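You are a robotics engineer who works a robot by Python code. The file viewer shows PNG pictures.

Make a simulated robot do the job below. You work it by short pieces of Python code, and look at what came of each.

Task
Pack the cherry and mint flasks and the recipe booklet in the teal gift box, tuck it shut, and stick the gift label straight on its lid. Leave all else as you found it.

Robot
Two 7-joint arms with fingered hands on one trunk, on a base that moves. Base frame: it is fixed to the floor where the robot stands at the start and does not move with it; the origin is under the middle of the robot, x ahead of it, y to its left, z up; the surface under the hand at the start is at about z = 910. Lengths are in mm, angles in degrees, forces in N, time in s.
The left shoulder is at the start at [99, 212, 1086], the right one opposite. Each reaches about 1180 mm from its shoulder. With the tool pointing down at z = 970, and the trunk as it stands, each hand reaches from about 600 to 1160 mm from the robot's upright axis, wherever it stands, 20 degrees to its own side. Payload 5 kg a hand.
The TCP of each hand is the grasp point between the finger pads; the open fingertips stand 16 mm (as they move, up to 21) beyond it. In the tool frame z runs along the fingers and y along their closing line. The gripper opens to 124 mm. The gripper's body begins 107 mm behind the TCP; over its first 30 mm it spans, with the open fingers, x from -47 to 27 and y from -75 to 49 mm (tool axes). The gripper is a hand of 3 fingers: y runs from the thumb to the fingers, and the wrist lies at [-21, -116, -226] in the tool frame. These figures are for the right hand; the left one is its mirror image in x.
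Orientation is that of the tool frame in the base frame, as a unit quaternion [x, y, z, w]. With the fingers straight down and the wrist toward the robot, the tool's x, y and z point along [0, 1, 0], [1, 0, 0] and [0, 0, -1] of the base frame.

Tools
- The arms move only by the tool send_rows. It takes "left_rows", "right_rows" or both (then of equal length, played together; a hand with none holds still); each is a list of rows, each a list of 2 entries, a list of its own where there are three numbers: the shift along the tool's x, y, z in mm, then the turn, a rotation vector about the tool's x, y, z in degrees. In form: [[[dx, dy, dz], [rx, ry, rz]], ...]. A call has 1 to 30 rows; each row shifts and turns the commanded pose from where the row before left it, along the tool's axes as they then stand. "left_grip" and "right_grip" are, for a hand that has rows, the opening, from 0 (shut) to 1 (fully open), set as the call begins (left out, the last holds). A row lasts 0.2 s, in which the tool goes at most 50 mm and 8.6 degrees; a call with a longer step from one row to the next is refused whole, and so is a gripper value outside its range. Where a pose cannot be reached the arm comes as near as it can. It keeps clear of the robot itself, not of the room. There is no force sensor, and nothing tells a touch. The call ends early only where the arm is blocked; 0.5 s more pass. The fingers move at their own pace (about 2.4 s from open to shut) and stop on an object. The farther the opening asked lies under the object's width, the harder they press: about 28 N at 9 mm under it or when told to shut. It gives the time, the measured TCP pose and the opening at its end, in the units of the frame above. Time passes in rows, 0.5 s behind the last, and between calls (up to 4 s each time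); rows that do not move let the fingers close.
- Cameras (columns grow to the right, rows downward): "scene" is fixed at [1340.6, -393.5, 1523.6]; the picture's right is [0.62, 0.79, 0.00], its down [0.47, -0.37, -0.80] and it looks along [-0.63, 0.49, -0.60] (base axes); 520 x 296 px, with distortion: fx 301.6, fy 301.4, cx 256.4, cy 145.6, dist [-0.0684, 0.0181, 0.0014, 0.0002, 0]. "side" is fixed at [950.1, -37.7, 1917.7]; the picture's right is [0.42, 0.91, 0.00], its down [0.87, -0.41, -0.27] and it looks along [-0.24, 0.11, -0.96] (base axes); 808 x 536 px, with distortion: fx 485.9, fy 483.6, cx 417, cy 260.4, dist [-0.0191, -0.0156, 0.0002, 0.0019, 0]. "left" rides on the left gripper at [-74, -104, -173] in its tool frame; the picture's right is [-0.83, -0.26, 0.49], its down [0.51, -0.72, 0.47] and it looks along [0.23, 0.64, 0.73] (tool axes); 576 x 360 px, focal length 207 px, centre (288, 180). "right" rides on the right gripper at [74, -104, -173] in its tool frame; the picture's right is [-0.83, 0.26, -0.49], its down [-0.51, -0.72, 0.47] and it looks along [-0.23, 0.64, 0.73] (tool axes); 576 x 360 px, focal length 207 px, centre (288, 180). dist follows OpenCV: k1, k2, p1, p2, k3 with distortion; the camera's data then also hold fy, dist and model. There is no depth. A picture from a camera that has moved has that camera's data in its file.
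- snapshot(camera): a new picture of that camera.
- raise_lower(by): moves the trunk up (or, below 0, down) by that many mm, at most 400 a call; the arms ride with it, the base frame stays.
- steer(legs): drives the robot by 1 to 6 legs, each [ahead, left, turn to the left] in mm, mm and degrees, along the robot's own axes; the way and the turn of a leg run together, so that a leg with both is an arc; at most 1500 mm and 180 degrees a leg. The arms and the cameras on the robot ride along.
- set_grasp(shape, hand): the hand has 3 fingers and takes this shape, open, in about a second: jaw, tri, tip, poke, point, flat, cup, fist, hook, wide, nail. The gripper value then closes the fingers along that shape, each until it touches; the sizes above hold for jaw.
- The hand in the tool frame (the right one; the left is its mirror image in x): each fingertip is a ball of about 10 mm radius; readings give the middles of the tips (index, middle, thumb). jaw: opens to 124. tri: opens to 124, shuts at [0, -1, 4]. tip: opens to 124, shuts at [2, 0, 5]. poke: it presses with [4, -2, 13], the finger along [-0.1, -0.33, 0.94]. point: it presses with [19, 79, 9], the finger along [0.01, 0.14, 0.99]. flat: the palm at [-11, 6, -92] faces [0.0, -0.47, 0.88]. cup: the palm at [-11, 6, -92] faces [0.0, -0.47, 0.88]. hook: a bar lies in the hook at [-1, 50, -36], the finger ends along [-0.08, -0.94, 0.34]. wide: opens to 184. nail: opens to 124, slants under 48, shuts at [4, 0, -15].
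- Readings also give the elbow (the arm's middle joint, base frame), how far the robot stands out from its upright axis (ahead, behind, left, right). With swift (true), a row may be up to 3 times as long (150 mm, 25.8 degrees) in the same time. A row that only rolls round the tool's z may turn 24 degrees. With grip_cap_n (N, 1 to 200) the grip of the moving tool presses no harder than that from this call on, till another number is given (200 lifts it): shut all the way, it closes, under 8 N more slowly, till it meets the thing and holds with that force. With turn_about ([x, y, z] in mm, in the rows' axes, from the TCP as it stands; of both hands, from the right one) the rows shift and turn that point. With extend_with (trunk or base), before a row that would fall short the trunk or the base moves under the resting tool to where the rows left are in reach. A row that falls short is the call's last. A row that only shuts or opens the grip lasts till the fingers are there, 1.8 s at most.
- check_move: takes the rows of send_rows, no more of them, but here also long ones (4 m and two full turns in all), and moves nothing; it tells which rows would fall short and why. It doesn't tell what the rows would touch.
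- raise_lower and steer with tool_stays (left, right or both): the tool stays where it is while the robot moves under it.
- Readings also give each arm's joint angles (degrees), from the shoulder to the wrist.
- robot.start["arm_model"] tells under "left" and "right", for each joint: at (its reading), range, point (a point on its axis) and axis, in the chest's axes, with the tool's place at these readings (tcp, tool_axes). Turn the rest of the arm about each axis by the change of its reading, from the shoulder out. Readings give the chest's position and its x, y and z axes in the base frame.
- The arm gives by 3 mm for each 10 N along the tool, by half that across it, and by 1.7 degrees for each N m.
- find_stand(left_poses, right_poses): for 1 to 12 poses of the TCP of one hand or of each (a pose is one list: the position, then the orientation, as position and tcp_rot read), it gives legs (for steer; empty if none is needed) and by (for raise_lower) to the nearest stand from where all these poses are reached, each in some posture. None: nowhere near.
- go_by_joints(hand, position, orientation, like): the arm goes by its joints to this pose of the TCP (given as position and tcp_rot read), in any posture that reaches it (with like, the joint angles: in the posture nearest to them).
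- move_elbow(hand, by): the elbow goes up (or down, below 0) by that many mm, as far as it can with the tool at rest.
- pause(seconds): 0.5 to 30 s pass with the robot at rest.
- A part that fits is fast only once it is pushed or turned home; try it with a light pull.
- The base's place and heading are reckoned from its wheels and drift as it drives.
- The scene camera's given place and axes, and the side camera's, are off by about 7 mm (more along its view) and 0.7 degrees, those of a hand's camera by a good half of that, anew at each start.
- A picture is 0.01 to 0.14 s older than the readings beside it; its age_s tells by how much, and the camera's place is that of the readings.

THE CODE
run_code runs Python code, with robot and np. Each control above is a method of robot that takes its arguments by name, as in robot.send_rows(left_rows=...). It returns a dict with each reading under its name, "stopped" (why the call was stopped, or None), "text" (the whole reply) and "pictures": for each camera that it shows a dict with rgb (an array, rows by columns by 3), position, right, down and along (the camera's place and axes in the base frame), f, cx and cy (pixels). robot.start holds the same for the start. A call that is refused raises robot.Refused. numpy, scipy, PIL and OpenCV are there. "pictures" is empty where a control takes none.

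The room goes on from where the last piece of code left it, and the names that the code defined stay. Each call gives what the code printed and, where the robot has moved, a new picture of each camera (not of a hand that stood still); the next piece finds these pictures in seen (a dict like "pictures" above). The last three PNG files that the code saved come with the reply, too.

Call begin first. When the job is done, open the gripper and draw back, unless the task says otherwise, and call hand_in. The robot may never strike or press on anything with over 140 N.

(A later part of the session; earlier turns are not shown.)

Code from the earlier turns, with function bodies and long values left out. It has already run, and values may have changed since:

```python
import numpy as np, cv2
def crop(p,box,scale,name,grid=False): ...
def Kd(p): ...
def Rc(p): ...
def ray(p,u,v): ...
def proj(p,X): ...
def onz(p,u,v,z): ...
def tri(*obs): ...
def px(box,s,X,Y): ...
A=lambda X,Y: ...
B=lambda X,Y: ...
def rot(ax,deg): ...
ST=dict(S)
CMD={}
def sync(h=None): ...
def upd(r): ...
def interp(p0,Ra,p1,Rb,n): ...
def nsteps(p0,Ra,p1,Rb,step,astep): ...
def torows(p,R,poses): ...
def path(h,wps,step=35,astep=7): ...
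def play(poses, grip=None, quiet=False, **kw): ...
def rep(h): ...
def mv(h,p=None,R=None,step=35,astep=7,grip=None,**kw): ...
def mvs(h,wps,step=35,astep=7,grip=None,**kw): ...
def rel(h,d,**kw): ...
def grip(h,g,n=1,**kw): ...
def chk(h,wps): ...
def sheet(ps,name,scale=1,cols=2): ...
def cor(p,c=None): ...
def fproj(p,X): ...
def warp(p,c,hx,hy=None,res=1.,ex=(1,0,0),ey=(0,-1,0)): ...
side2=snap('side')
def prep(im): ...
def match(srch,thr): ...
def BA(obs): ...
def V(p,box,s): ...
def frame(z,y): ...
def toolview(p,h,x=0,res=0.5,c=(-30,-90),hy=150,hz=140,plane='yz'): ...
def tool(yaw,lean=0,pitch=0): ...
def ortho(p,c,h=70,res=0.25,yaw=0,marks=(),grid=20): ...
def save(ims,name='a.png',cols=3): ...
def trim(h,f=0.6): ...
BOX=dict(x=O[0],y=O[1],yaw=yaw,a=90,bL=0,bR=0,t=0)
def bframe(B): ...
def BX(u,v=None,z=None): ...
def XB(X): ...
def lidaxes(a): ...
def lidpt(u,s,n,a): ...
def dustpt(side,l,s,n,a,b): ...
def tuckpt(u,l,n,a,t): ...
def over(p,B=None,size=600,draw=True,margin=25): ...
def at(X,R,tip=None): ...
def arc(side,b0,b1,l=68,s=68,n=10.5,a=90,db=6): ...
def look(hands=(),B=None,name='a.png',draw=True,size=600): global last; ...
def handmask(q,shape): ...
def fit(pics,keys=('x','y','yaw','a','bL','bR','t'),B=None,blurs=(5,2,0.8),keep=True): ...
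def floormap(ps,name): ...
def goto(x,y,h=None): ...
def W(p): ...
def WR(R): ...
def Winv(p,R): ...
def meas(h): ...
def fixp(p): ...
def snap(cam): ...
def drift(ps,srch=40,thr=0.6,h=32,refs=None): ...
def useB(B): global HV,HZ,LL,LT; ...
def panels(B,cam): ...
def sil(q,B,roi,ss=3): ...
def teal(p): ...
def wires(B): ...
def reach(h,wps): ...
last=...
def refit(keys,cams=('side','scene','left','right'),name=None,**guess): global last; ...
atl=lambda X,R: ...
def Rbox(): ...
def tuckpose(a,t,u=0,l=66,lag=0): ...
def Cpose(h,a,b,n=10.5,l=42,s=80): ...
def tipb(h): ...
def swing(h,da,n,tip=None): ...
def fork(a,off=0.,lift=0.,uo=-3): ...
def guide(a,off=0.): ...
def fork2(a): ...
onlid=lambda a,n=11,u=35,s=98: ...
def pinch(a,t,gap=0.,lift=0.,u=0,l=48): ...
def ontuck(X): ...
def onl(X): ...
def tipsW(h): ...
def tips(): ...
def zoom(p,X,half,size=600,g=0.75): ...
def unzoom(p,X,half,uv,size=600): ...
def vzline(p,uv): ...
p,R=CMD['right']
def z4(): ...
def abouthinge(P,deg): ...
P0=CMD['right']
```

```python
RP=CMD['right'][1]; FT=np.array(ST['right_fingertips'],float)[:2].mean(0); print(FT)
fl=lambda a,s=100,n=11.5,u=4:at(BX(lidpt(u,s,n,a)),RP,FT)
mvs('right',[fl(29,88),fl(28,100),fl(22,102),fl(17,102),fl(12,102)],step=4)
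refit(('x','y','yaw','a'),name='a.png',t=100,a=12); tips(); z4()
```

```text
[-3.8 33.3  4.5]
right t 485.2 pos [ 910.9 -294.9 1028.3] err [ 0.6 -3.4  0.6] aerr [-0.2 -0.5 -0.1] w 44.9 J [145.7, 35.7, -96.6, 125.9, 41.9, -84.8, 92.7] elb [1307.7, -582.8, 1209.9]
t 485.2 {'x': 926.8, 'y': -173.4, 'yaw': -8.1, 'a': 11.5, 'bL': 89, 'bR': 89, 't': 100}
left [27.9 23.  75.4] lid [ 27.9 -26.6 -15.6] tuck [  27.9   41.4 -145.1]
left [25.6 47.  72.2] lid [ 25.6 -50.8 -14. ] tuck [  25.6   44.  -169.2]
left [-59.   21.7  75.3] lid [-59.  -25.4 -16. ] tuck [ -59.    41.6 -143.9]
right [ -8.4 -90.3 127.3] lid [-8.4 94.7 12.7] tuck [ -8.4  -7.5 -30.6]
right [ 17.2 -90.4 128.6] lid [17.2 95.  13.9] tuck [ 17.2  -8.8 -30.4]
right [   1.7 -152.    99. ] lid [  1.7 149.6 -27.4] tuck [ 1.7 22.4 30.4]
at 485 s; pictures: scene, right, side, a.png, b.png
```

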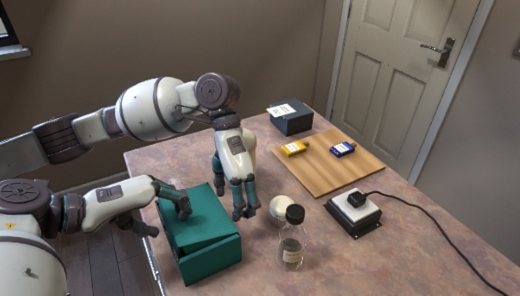

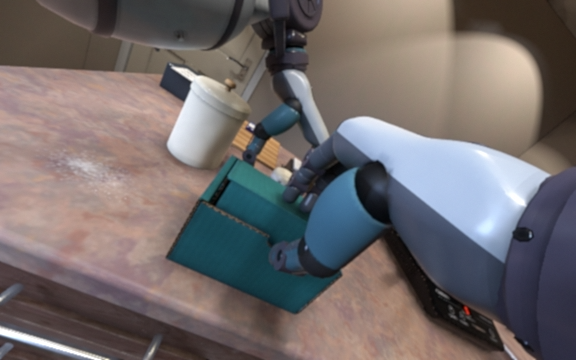

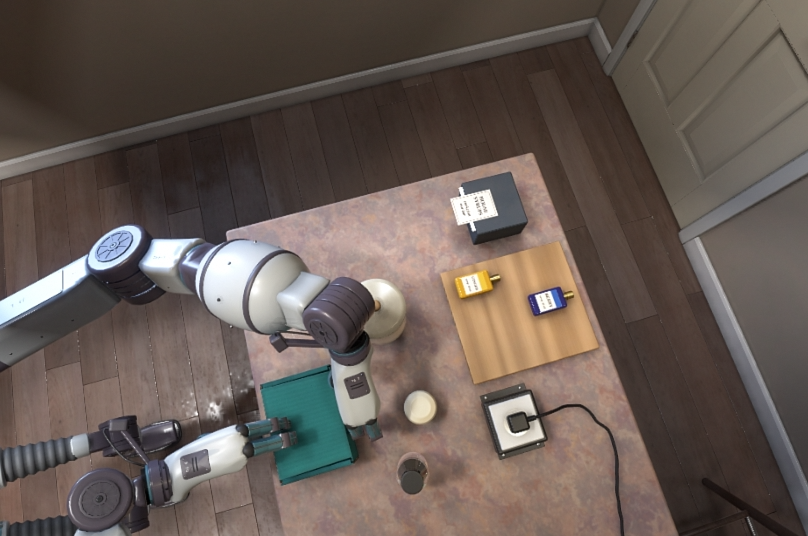

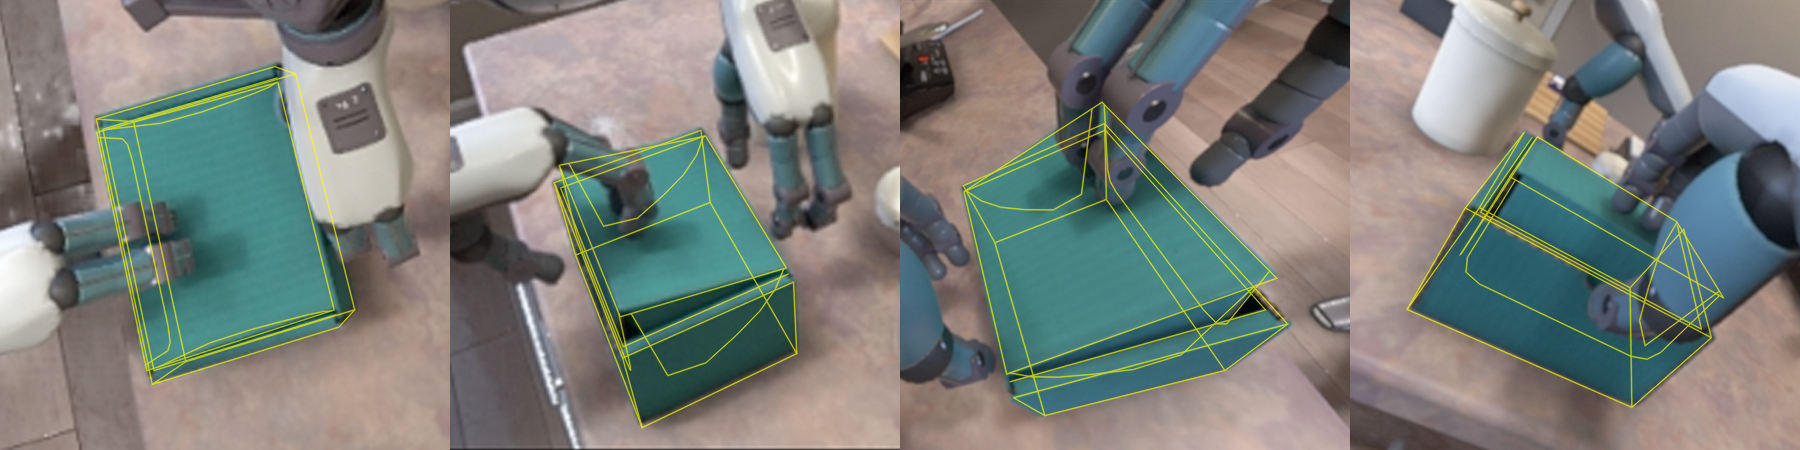

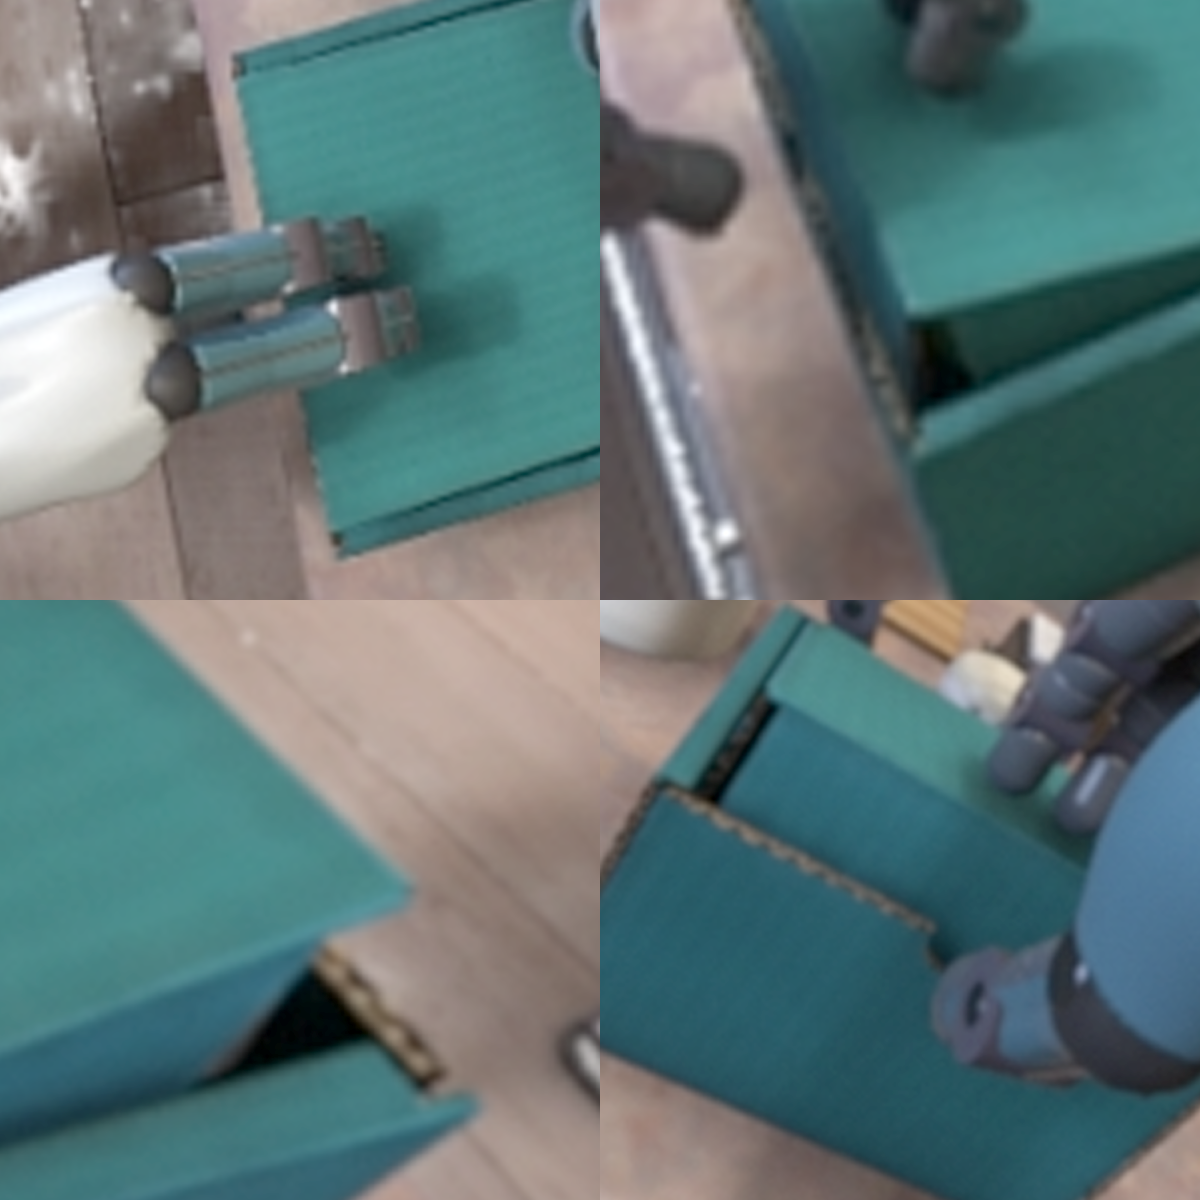

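```python
mvs('right',[fl(9,97),fl(4,97)],step=3)
refit(('x','y','yaw','a'),name='a.png',t=98,a=4); tips(); z4()
```

```text
right t 486.9 pos [ 911.  -301.9 1013.9] err [ 1.6 -1.8  0.4] aerr [-0.3 -0.4 -0.1] w 46.9 J [144.9, 35.8, -97.6, 127.5, 40.5, -85.4, 94.3] elb [1305.9, -580.9, 1204.5]
t 486.9 {'x': 926.9, 'y': -173.6, 'yaw': -8.1, 'a': 2.6, 'bL': 89, 'bR': 89, 't': 98}
left [27.7 23.4 75.4] lid [ 27.7 -24.3 -19.5] tuck [  27.7   39.9 -143.6]
left [25.5 47.3 72.1] lid [ 25.5 -48.4 -21.7] tuck [  25.5   45.4 -167.2]
left [-59.1  22.1  75.1] lid [-59.1 -23.  -19.9] tuck [ -59.1   40.1 -142.3]
right [ -6.6 -97.8 113.4] lid [-6.6 98.5 12.9] tuck [ -6.6  -9.3 -26.6]
right [ 18.1 -97.1 114.1] lid [18.1 97.8 13.7] tuck [ 18.1 -10.  -27.4]
right [   2.6 -158.8   84.7] lid [  2.6 158.1 -18.5] tuck [ 2.6 13.5 36.9]
at 487 s; pictures: scene, right, side, a.png, b.png
```

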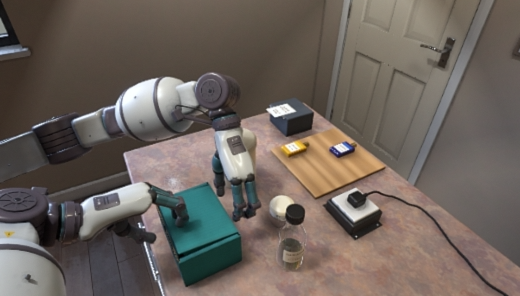

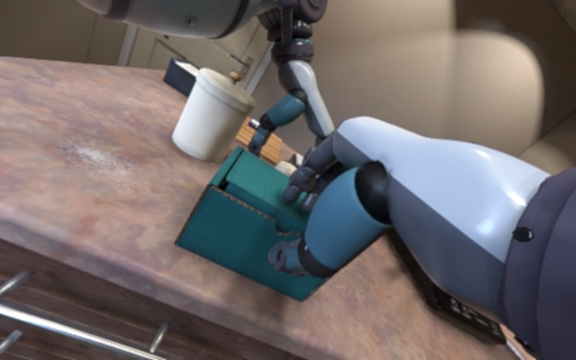

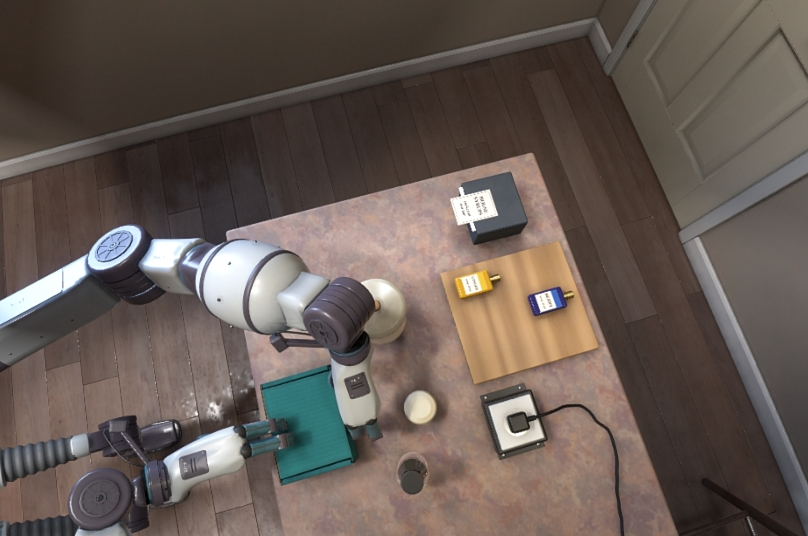

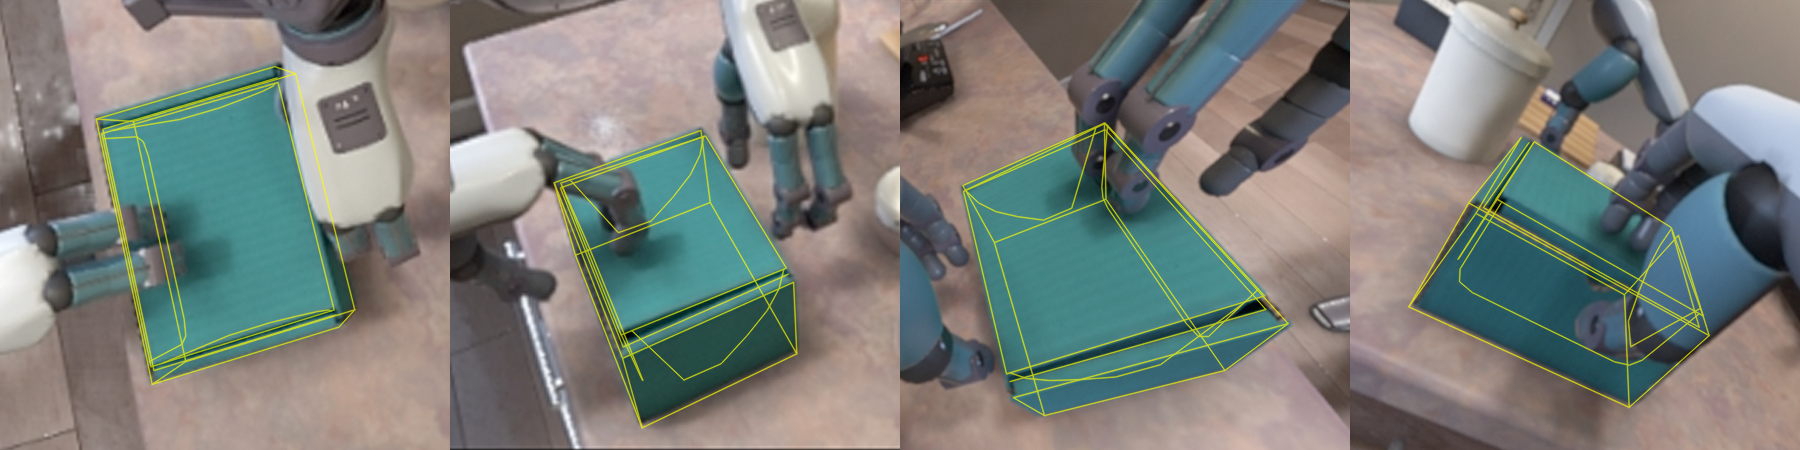

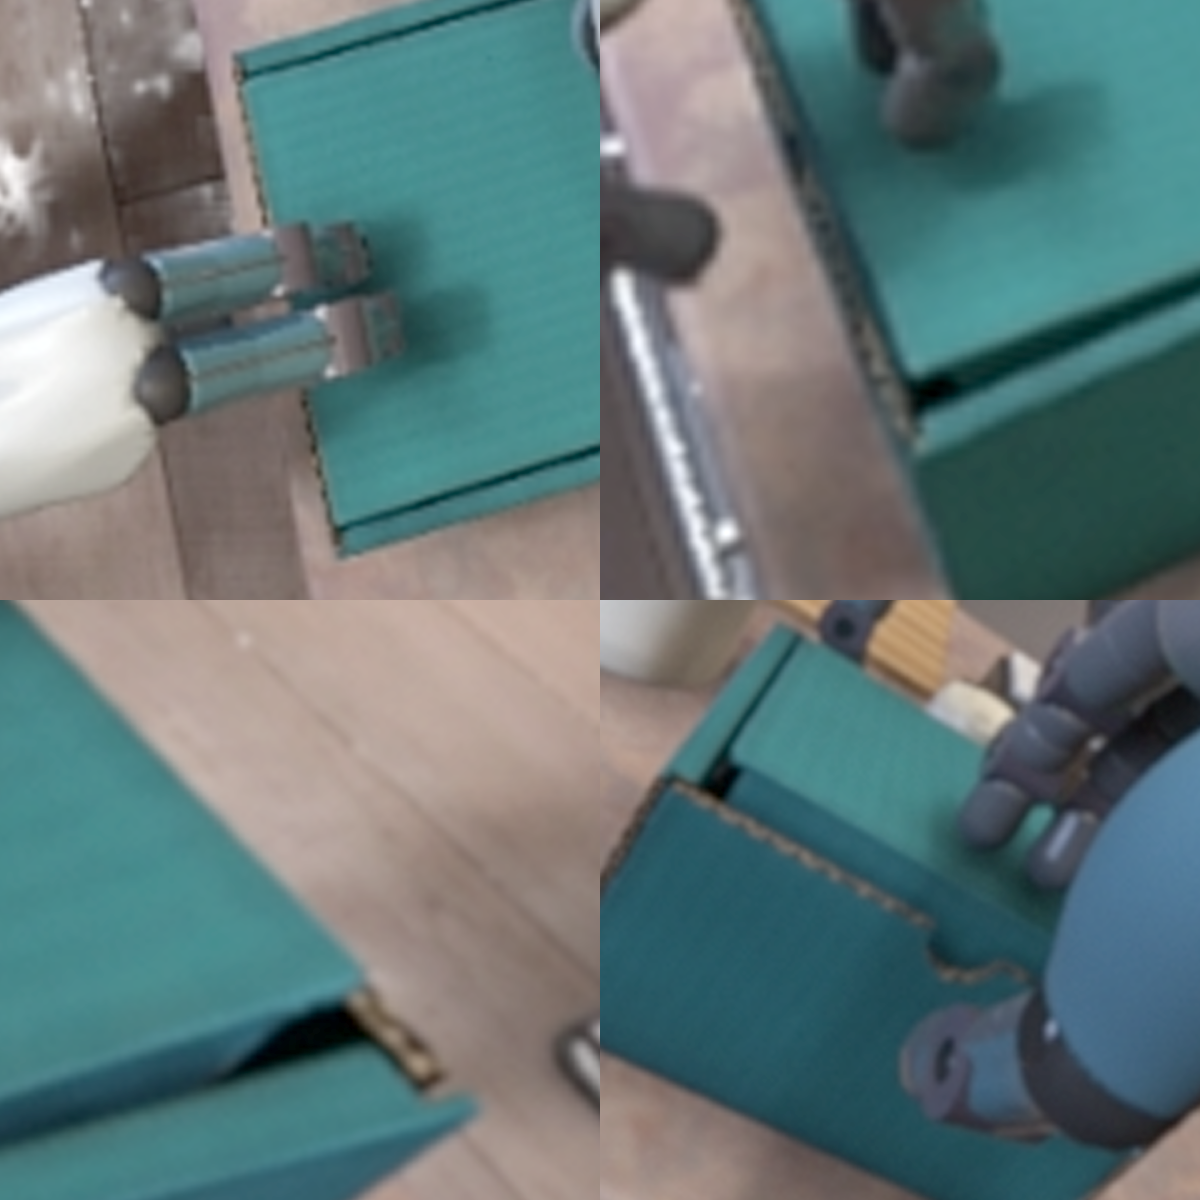

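```python
mvs('right',[fl(1.5,98),fl(-1,98)],step=2)
refit(('x','y','yaw','a'),name='a.png',t=98,a=0); tips(); z4()
```

```text
right t 488.4 pos [ 911.5 -303.8 1006.1] err [ 2.4 -1.4  1. ] aerr [-0.2 -0.5 -0.1] w 47.2 J [144.2, 35.9, -97.9, 128.0, 39.5, -85.6, 94.7] elb [1308.1, -582.0, 1199.8]
t 488.4 {'x': 927.3, 'y': -172.3, 'yaw': -8.3, 'a': -35.2, 'bL': 89, 'bR': 89, 't': 98}
left [27.5 22.  75.4] lid [ 27.5  -6.1 -29.5] tuck [  27.5   47.3 -124.2]
left [25.1 46.  72.1] lid [ 25.1 -23.8 -46. ] tuck [  25.1   66.1 -139.5]
left [-59.4  20.4  75.1] lid [-59.4  -4.7 -28.9] tuck [ -59.4   46.4 -122.9]
right [  -5.6 -101.   105.6] lid [-5.6 77.  66.1] tuck [ -5.6 -59.  -55.2]
right [  19.  -100.2  106.4] lid [19.  75.9 66.3] tuck [ 19.  -59.  -56.4]
right [   3.8 -161.9   76.8] lid [  3.8 143.4  77.6] tuck [  3.8 -79.7   8.9]
at 488 s; pictures: scene, right, side, a.png, b.png
```

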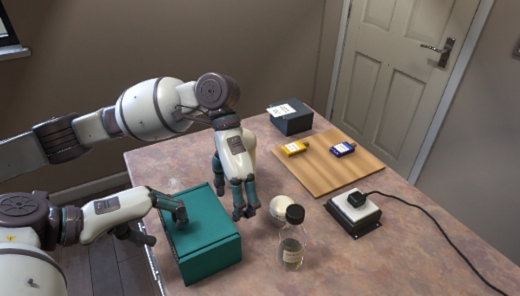

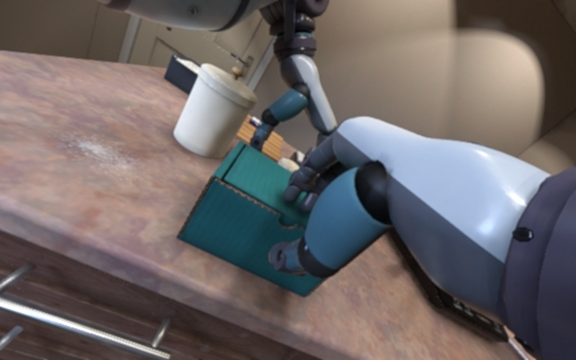

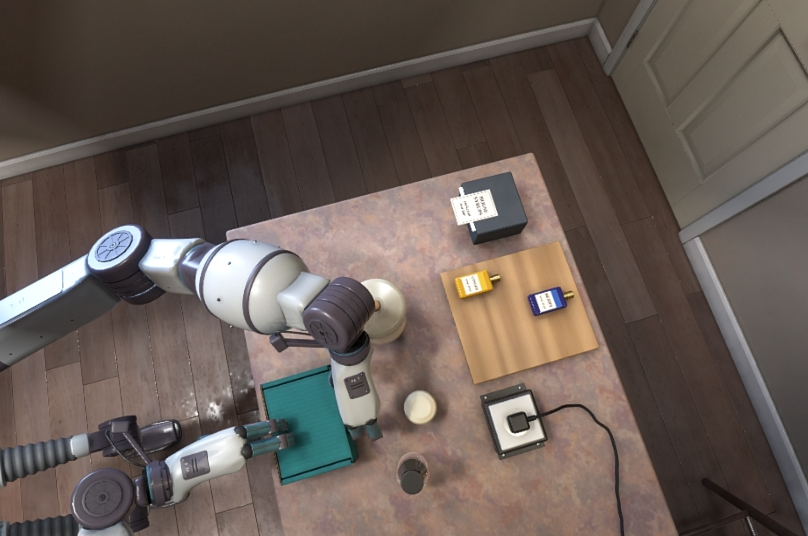

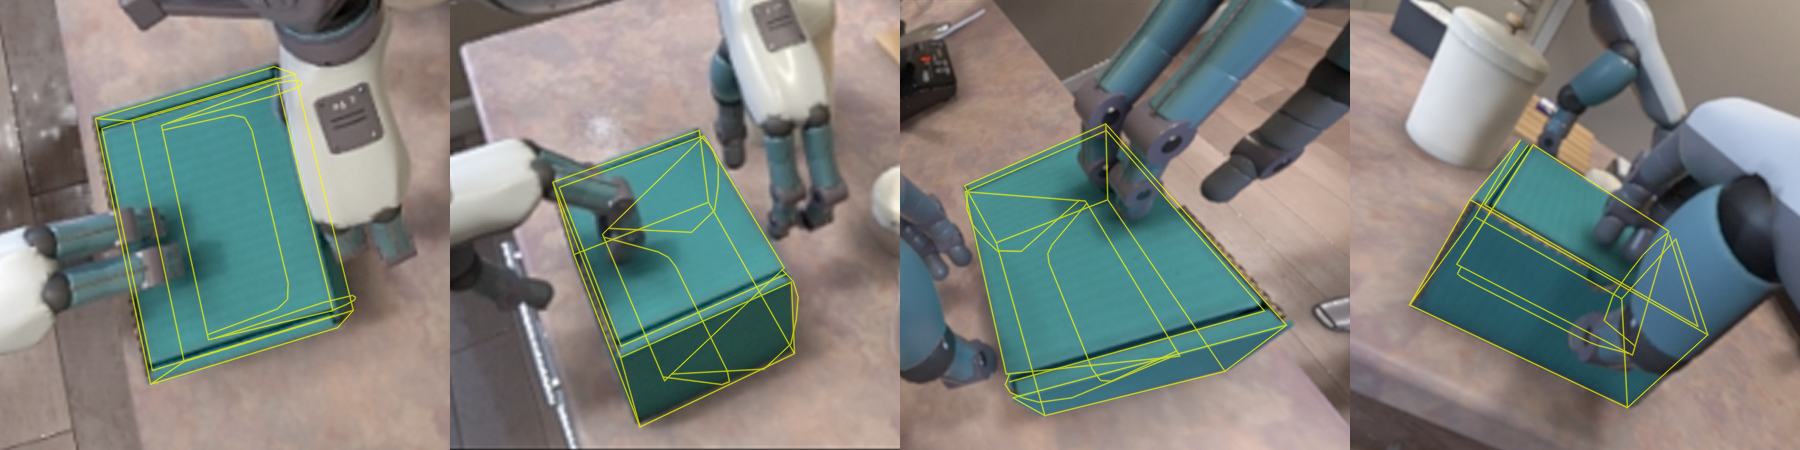

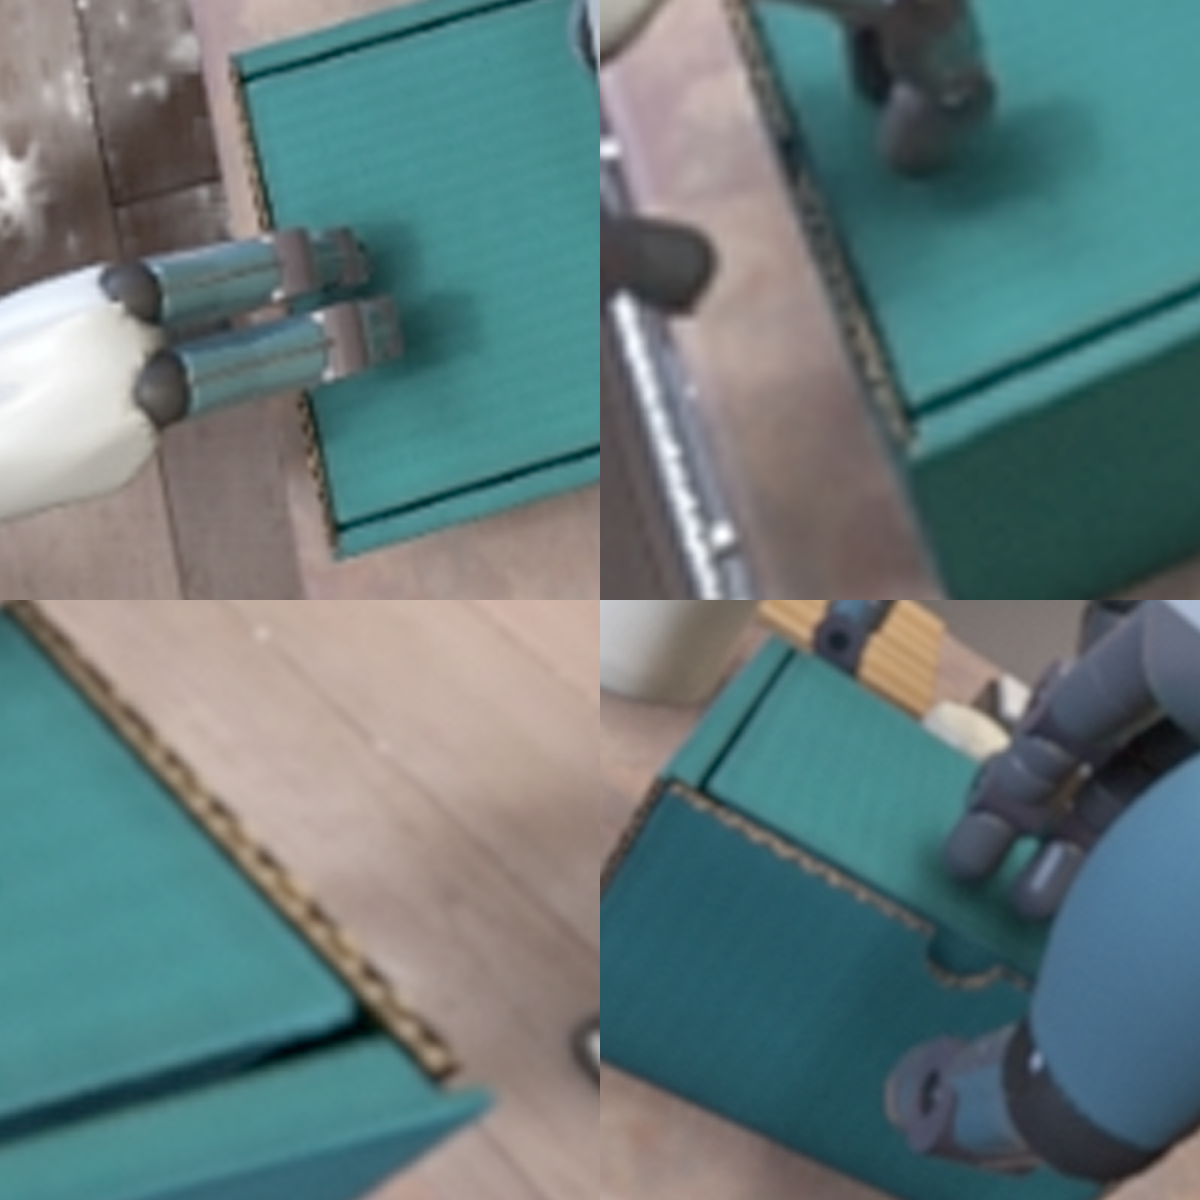

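```python
BOX.update(a=0,x=926.9,y=-173.5,yaw=-8.1,t=92)
p,R=CMD['right']
mv('right',p+[0,0,35],R,step=4)
upd(robot.pause(seconds=2))
last=[snap(c) for c in ('side','scene','left','right')]; tips(); z4()
```

```text
right t 490.7 pos [ 910.  -304.2 1041. ] err [ 0.9 -1.8  0.9] aerr [-0.3 -0.4 -0.1] w 47.3 J [147.5, 35.9, -96.7, 127.0, 43.8, -85.2, 93.2] elb [1308.8, -586.5, 1223.7]
left [27.8 23.3 75.3] lid [ 27.8 -23.3 -20.7] tuck [  27.8   25.8 -146. ]
left [25.5 47.2 72. ] lid [ 25.5 -47.2 -24. ] tuck [  25.5   29.9 -169.8]
left [-59.1  22.   75. ] lid [-59.1 -22.  -21. ] tuck [ -59.1   26.1 -144.7]
right [  -7.2 -100.1  140.4] lid [ -7.2 100.1  44.4] tuck [ -7.2 -43.5 -25. ]
right [  15.9 -100.   140.9] lid [ 15.9 100.   44.9] tuck [ 15.9 -44.  -25. ]
right [   1.9 -161.1  111.7] lid [  1.9 161.1  15.7] tuck [  1.9 -17.   37. ]
at 493 s; pictures: scene, right, side, b.png
```

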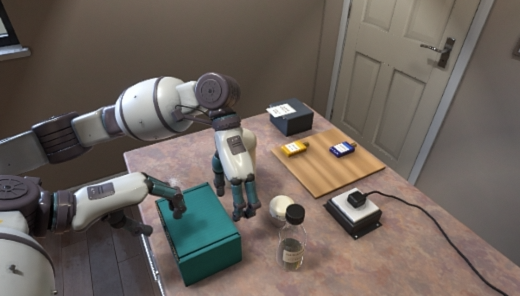

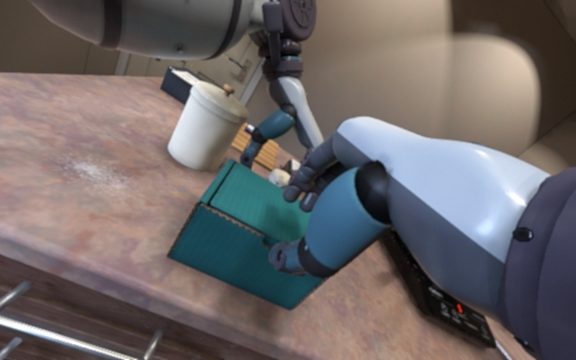

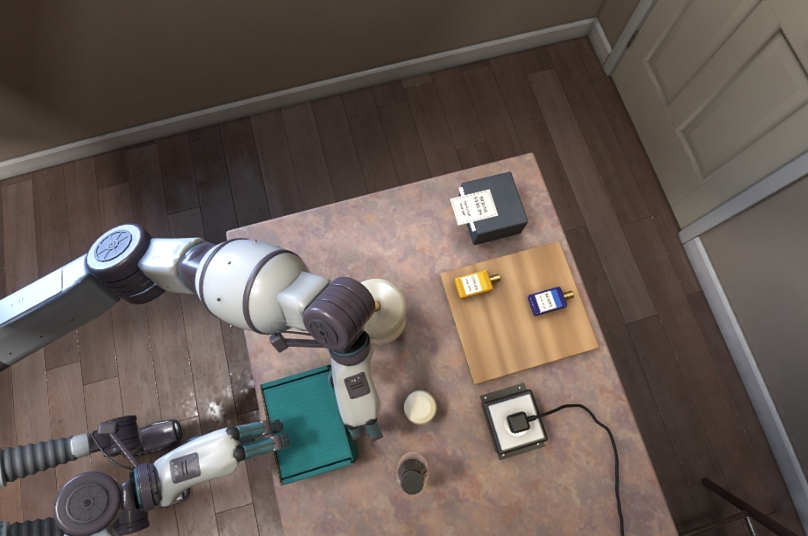

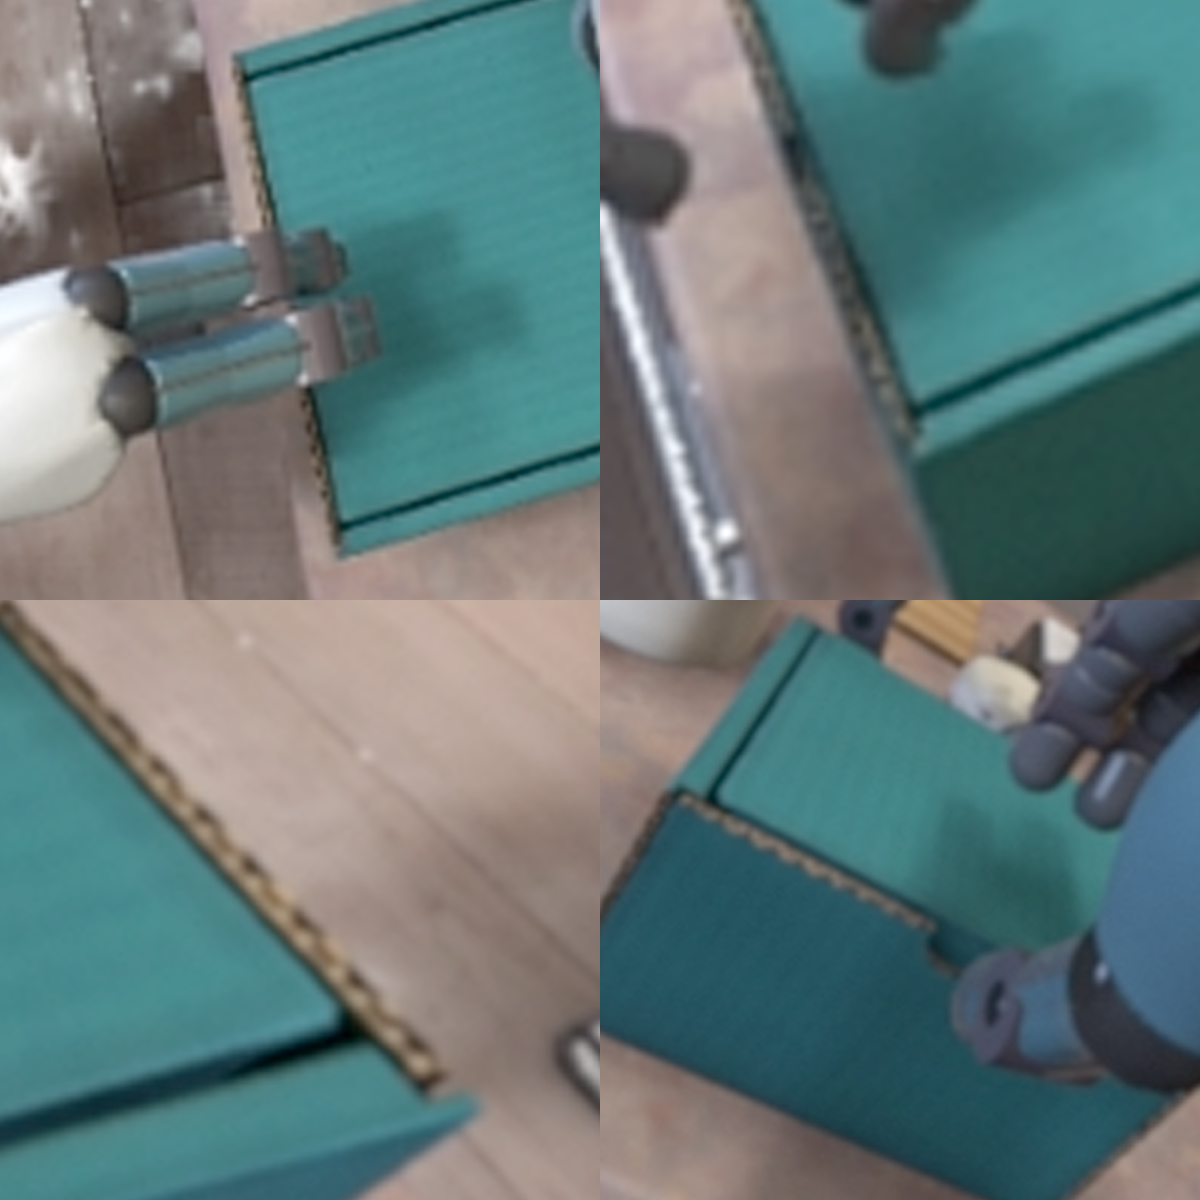

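```python
before=last
mvs('right',[fl(3,104)],step=8,quiet=True)
mvs('right',[fl(-2.4,104)],step=2)
last=[snap(c) for c in ('side','scene','left','right')]; tips()
mid=last
p,R=CMD['right']; mv('right',p+[0,0,35],R,step=6)
last=[snap(c) for c in ('side','scene','left','right')]
save([zoom(q[2],BX(-75,-120,95),25,400) for q in (before,mid,last)]+[zoom(q[1],BX(75,-120,95),20,400) for q in (before,mid,last)],'b.png',3)
```

```text
right t 495.1 pos [ 909.1 -311.4 1001.9] err [ 0.9 -2.9 -0.5] aerr [-0.2 -0.4 -0.1] w 47.6 J [144.2, 36.0, -98.1, 129.1, 39.3, -86.3, 95.5] elb [1309.9, -579.5, 1199.7]
left [27.7 23.3 75.3] lid [ 27.7 -23.3 -20.7] tuck [  27.7   25.8 -145.9]
left [25.4 47.2 72. ] lid [ 25.4 -47.2 -24. ] tuck [  25.4   29.9 -169.8]
left [-59.2  22.   75. ] lid [-59.2 -22.  -21. ] tuck [ -59.2   26.1 -144.7]
right [  -7.1 -107.6  101.4] lid [ -7.1 107.6   5.4] tuck [ -7.1  -4.9 -16.1]
right [  17.  -107.5  102.5] lid [ 17.  107.5   6.5] tuck [ 17.   -6.  -16.2]
right [   2.1 -168.6   72.6] lid [  2.1 168.6 -23.4] tuck [ 2.1 21.8 45.8]
right t 496.8 pos [ 909.4 -312.2 1036.3] err [ 1.1 -3.7 -1.1] aerr [-0.4 -0.5  0. ] w 47.2 J [147.0, 36.2, -96.3, 128.1, 43.5, -86.1, 93.6] elb [1309.4, -587.2, 1215.4]
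at 497 s; pictures: scene, right, side, b.png
```

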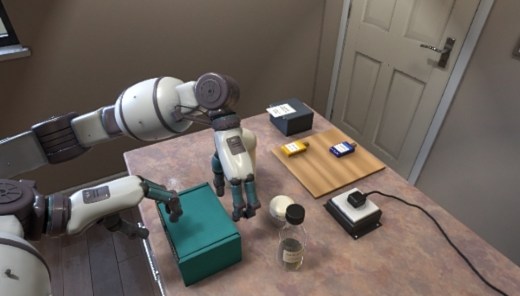

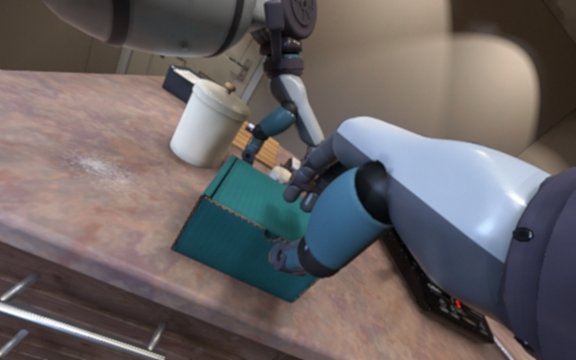

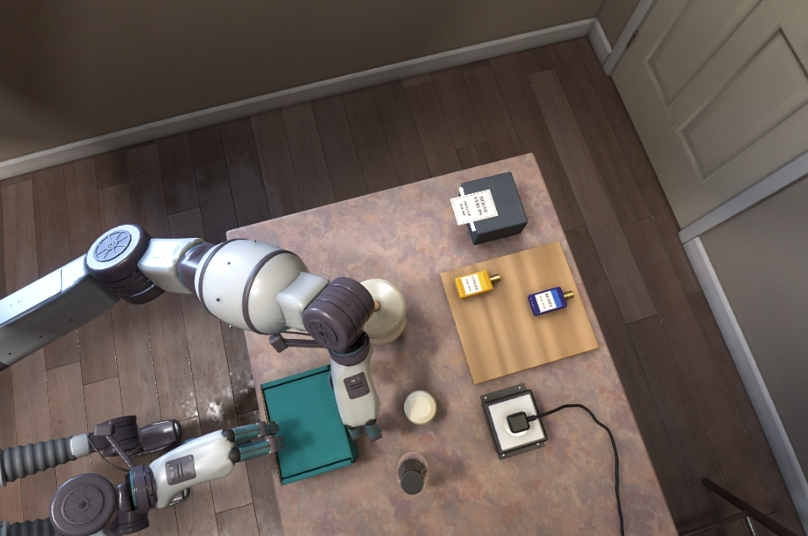

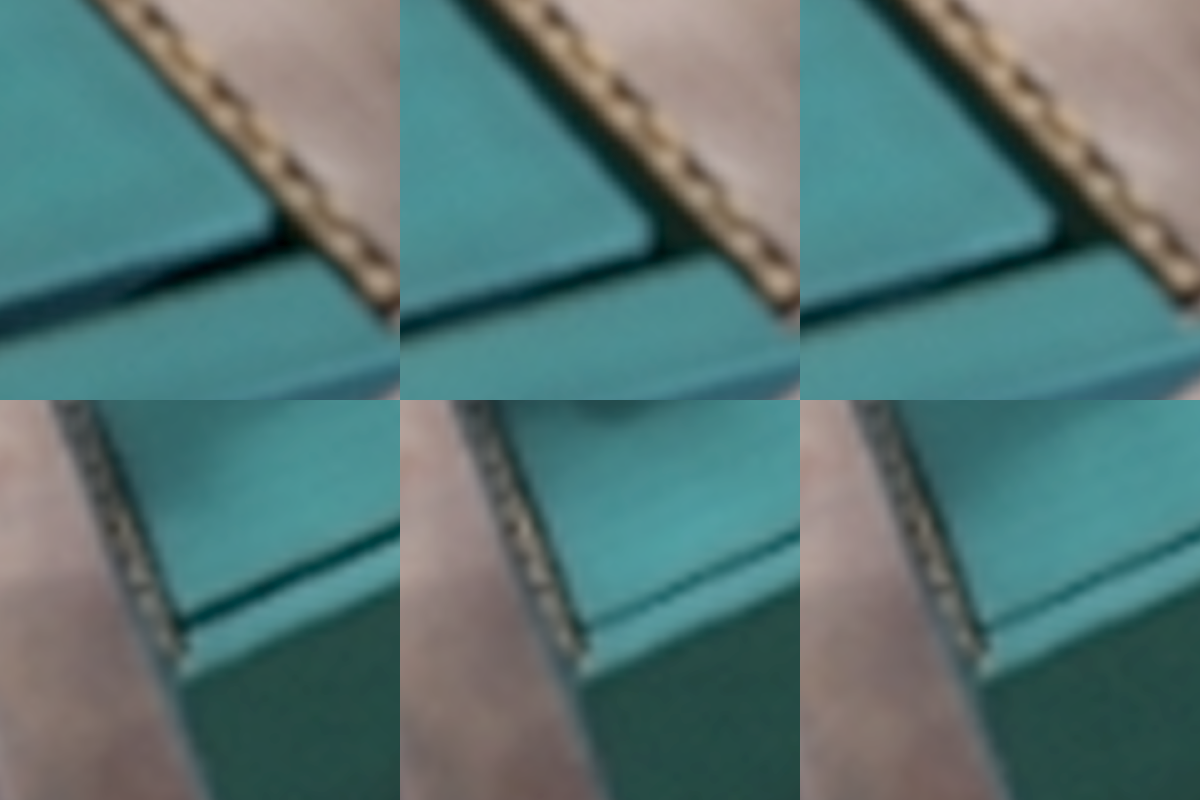

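```python
p,R=CMD['left']
play({'left':path('left',[(p+Rbox()@np.array([0,8,10]),R),(BX(-15,35,260),R)],step=25),'right':path('right',[(BX(20,-200,210),RP)],step=15)})
RL=tool(81,0,-90); print(np.round(RL,2))
print(reach('left',[(np.array([680,-150,1190.]),tool(50,0,-45)),(np.array([645,-20,1100.]),RL),(np.array([650,120,990.]),RL),(np.array([657,200,987.]),RL)]))
print(ST['chest position'],ST['trunk travel left (down, up)'])
s=snap('side')
save([zoom(s,np.array([680,250,986.]),55,700),zoom(side2,np.array([680,250,986.]),55,700)],'b.png')
```

```text
left t 499.5 pos [ 916.5 -137.8 1170.5] err [-0.5 -1.   0.5] aerr [ 0.  -0.3 -0.2] w 65.4 J [137.6, 14.1, -63.2, 42.4, 109.4, -98.2, -41.3] elb [563.3, -414.7, 1195.2]
right t 499.5 pos [ 917.4 -375.1 1120.9] err [-1.1 -0.8  0.9] aerr [-0.2 -0.4 -0.1] w 47.2 J [151.4, 39.1, -86.8, 132.9, 54.2, -92.4, 90.2] elb [1328.1, -620.1, 1250.3]
[[-1.   0.   0.2]
 [ 0.2  0.   1. ]
 [ 0.   1.  -0. ]]
True
[796.1, -923.9, 1095.7] [-275.0, 288.0]
at 499 s; pictures: scene, right, left, side, b.png
```

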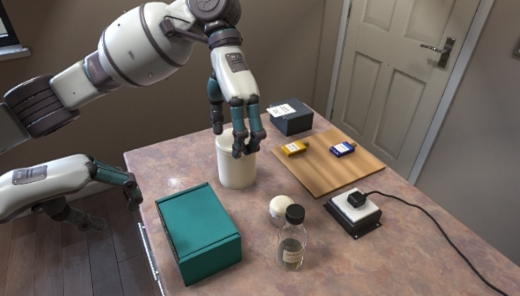

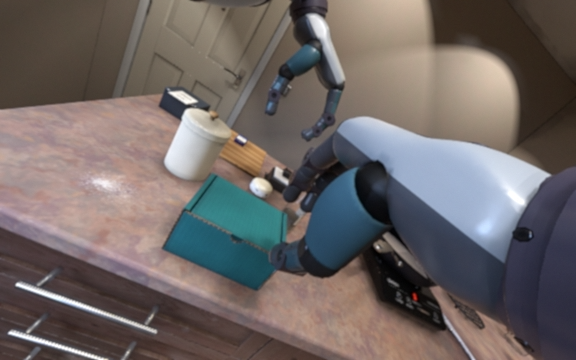

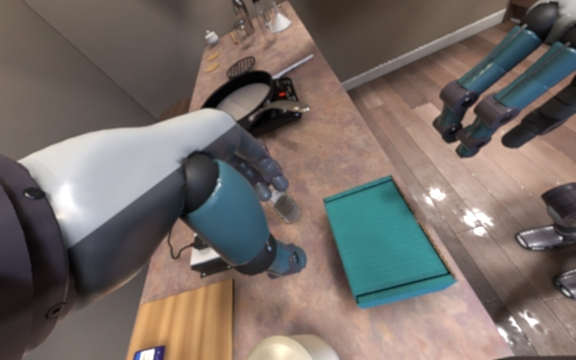

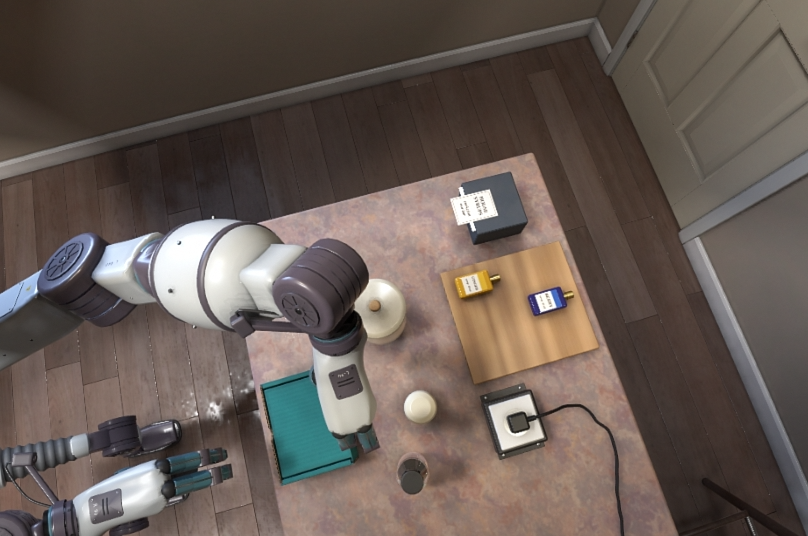

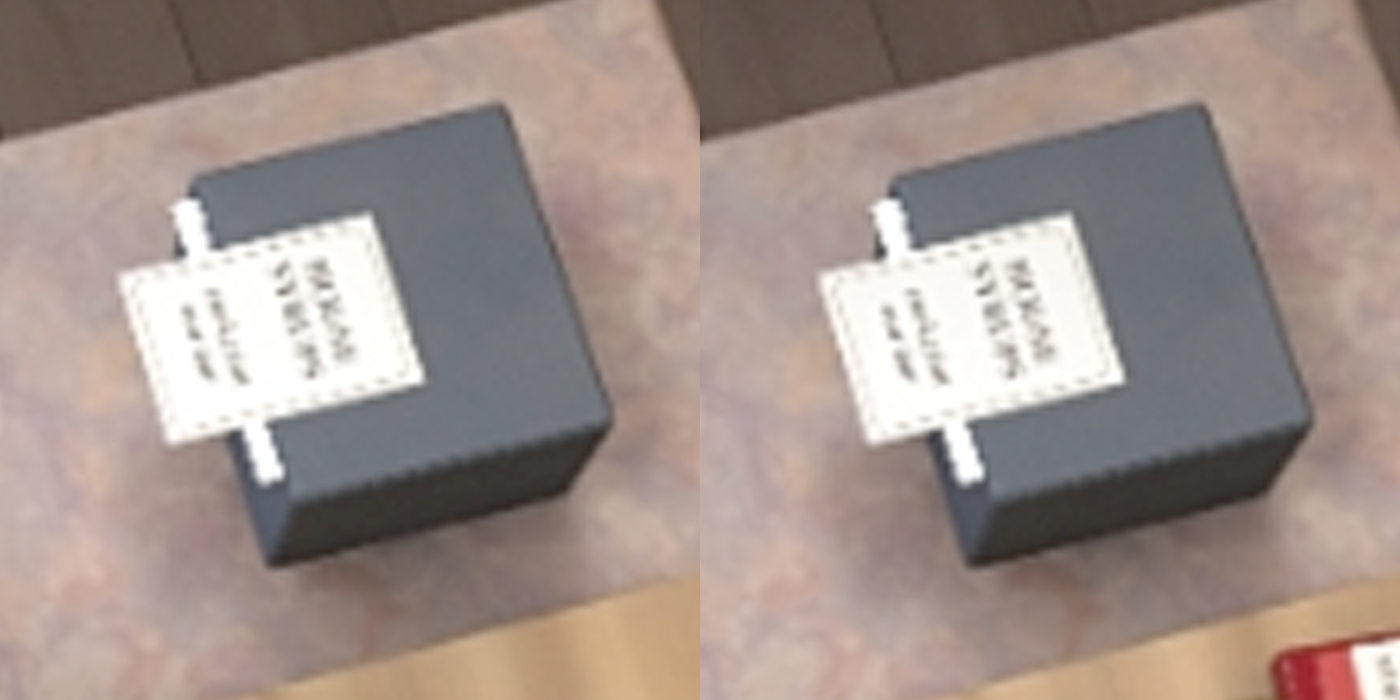

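```python
am=robot.start['arm_model']['left']
print({k:v for k,v in am.items() if k!='joints'} if isinstance(am,dict) else am)
try:
    for j in am['joints']: print(j)
except Exception as e: print(e)
def RA(yaw=81,dn=0,roll=180):
    return tool(yaw,0,-90+dn)@rot('z',roll) if roll!=180 else frame(rot('z',yaw)@np.array([np.cos(np.radians(dn)),0,-np.sin(np.radians(dn))]),rot('z',yaw)@np.array([-np.sin(np.radians(dn)),0,-np.cos(np.radians(dn))]))
print(np.round(RA(),2))
for sg in (1,-1):
    w=[(np.array([680,-150,1250.]),tool(60,0,-45))]+[(np.array([640,-60,1250.]),tool(81,0,-70)@rot('z',sg*d)) for d in (0,60,120,180)]+[(np.array([640,0,1050.]),RA()),(np.array([657,195,987.]),RA())]
    print(sg,reach('left',w))
```

```text
{'at': [120.18, 52.14, -36.16, 115.15, 73.14, -115.17, 47.15], 'range': [[-66.0, 170.0], [-23.0, 147.0], [-147.0, 147.0], [2.0, 144.0], [-164.0, 164.0], [-115.0, 115.0], [-172.0, 172.0]], 'point': [[20.0, 127.9, 0.0], [20.0, 211.7, 0.0], [96.1, 325.0, 44.3], [273.7, 576.4, 181.1], [258.6, 502.8, 306.1], [190.0, 303.6, 520.1], [242.7, 303.6, 504.1]], 'axis': [[0.0, -1.0, 0.0], [-0.5028, 0.0, 0.8644], [-0.5306, -0.7895, -0.3086], [0.8476, -0.4956, -0.1895], [0.2284, 0.6633, -0.7127], [-0.2125, -0.6804, -0.7014], [-0.957, -0.0001, 0.29]], 'slides': [False, False, False, False, False, False, False], 'tcp': [416.5, 282.3, 406.3], 'tool_axes': [[-0.0002, 1.0, -0.0003], [0.8075, 0.0003, 0.5898], [0.5898, -0.0002, -0.8075]]}
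'joints'
[[ 1.   0.   0.2]
 [-0.2  0.   1. ]
 [ 0.  -1.   0. ]]
1 True
left hand would fall short: row 5 (row 5: the arm would meet the other arm; short by 0.0 mm and 3.0 degrees; another posture of the arm reaches the last pose; with extend_with the robot looks for a place from which the rows are in reach)
left fingertips at the last pose, as now bent (base frame): [[600.0, 208.0, 944.0], [624.0, 205.0, 944.0], [608.0, 206.0, 1030.0]]
-1 False
at 499 s; pictures: scene, side
```

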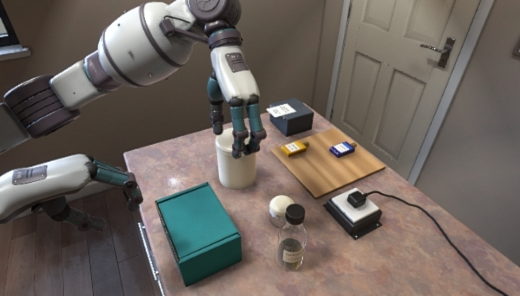

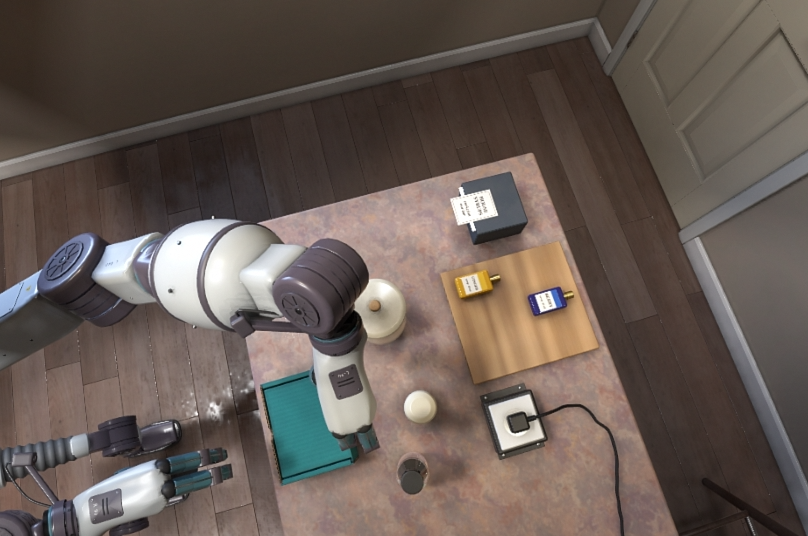

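```python
w=[(np.array([680,-150,1250.]),tool(60,0,-45))]+[(np.array([630,-60,1250.]),tool(81,0,-70)@rot('z',d)) for d in (0,60,120,180)]
print(reach('left',w+[(np.array([640,0,1050.]),RA()),(np.array([657,195,987.]),RA()),(np.array([640,0,1050.]),RA()),(np.array([640,-250,1100.]),RA(81,20)),(BX(0,-97,125),RA(82,20))]))
mvs('left',w[:2],step=40,astep=8)
mvs('left',w[2:],step=40,astep=8)
```

```text
left hand would fall short: row 10 (row 10: the arm would meet the other arm; short by 73.0 mm and 0.0 degrees; the last pose is in reach with the trunk moved by -100.0 mm; with extend_with the robot looks for a place from which the rows are in reach)
left fingertips at the last pose, as now bent (base frame): [[871.0, -262.0, 994.0], [895.0, -265.0, 994.0], [881.0, -235.0, 1075.0]]
False
left t 502.9 pos [ 631.4  -60.1 1249. ] err [ 1.4 -0.1 -1. ] aerr [-0.2 -0.1 -0.4] w 65.4 J [103.8, 55.7, -43.5, 108.5, 2.1, -44.8, 64.4] elb [246.1, -554.6, 999.7]
left t 508.2 pos [ 630.4  -60.2 1248.4] err [ 0.4 -0.2 -1.6] aerr [ 0.1  0.1 -0.3] w 65.4 J [153.8, 46.0, -88.9, 82.4, 86.4, -86.9, -143.1] elb [312.7, -525.5, 1252.1]
at 508 s; pictures: scene, left, side
```

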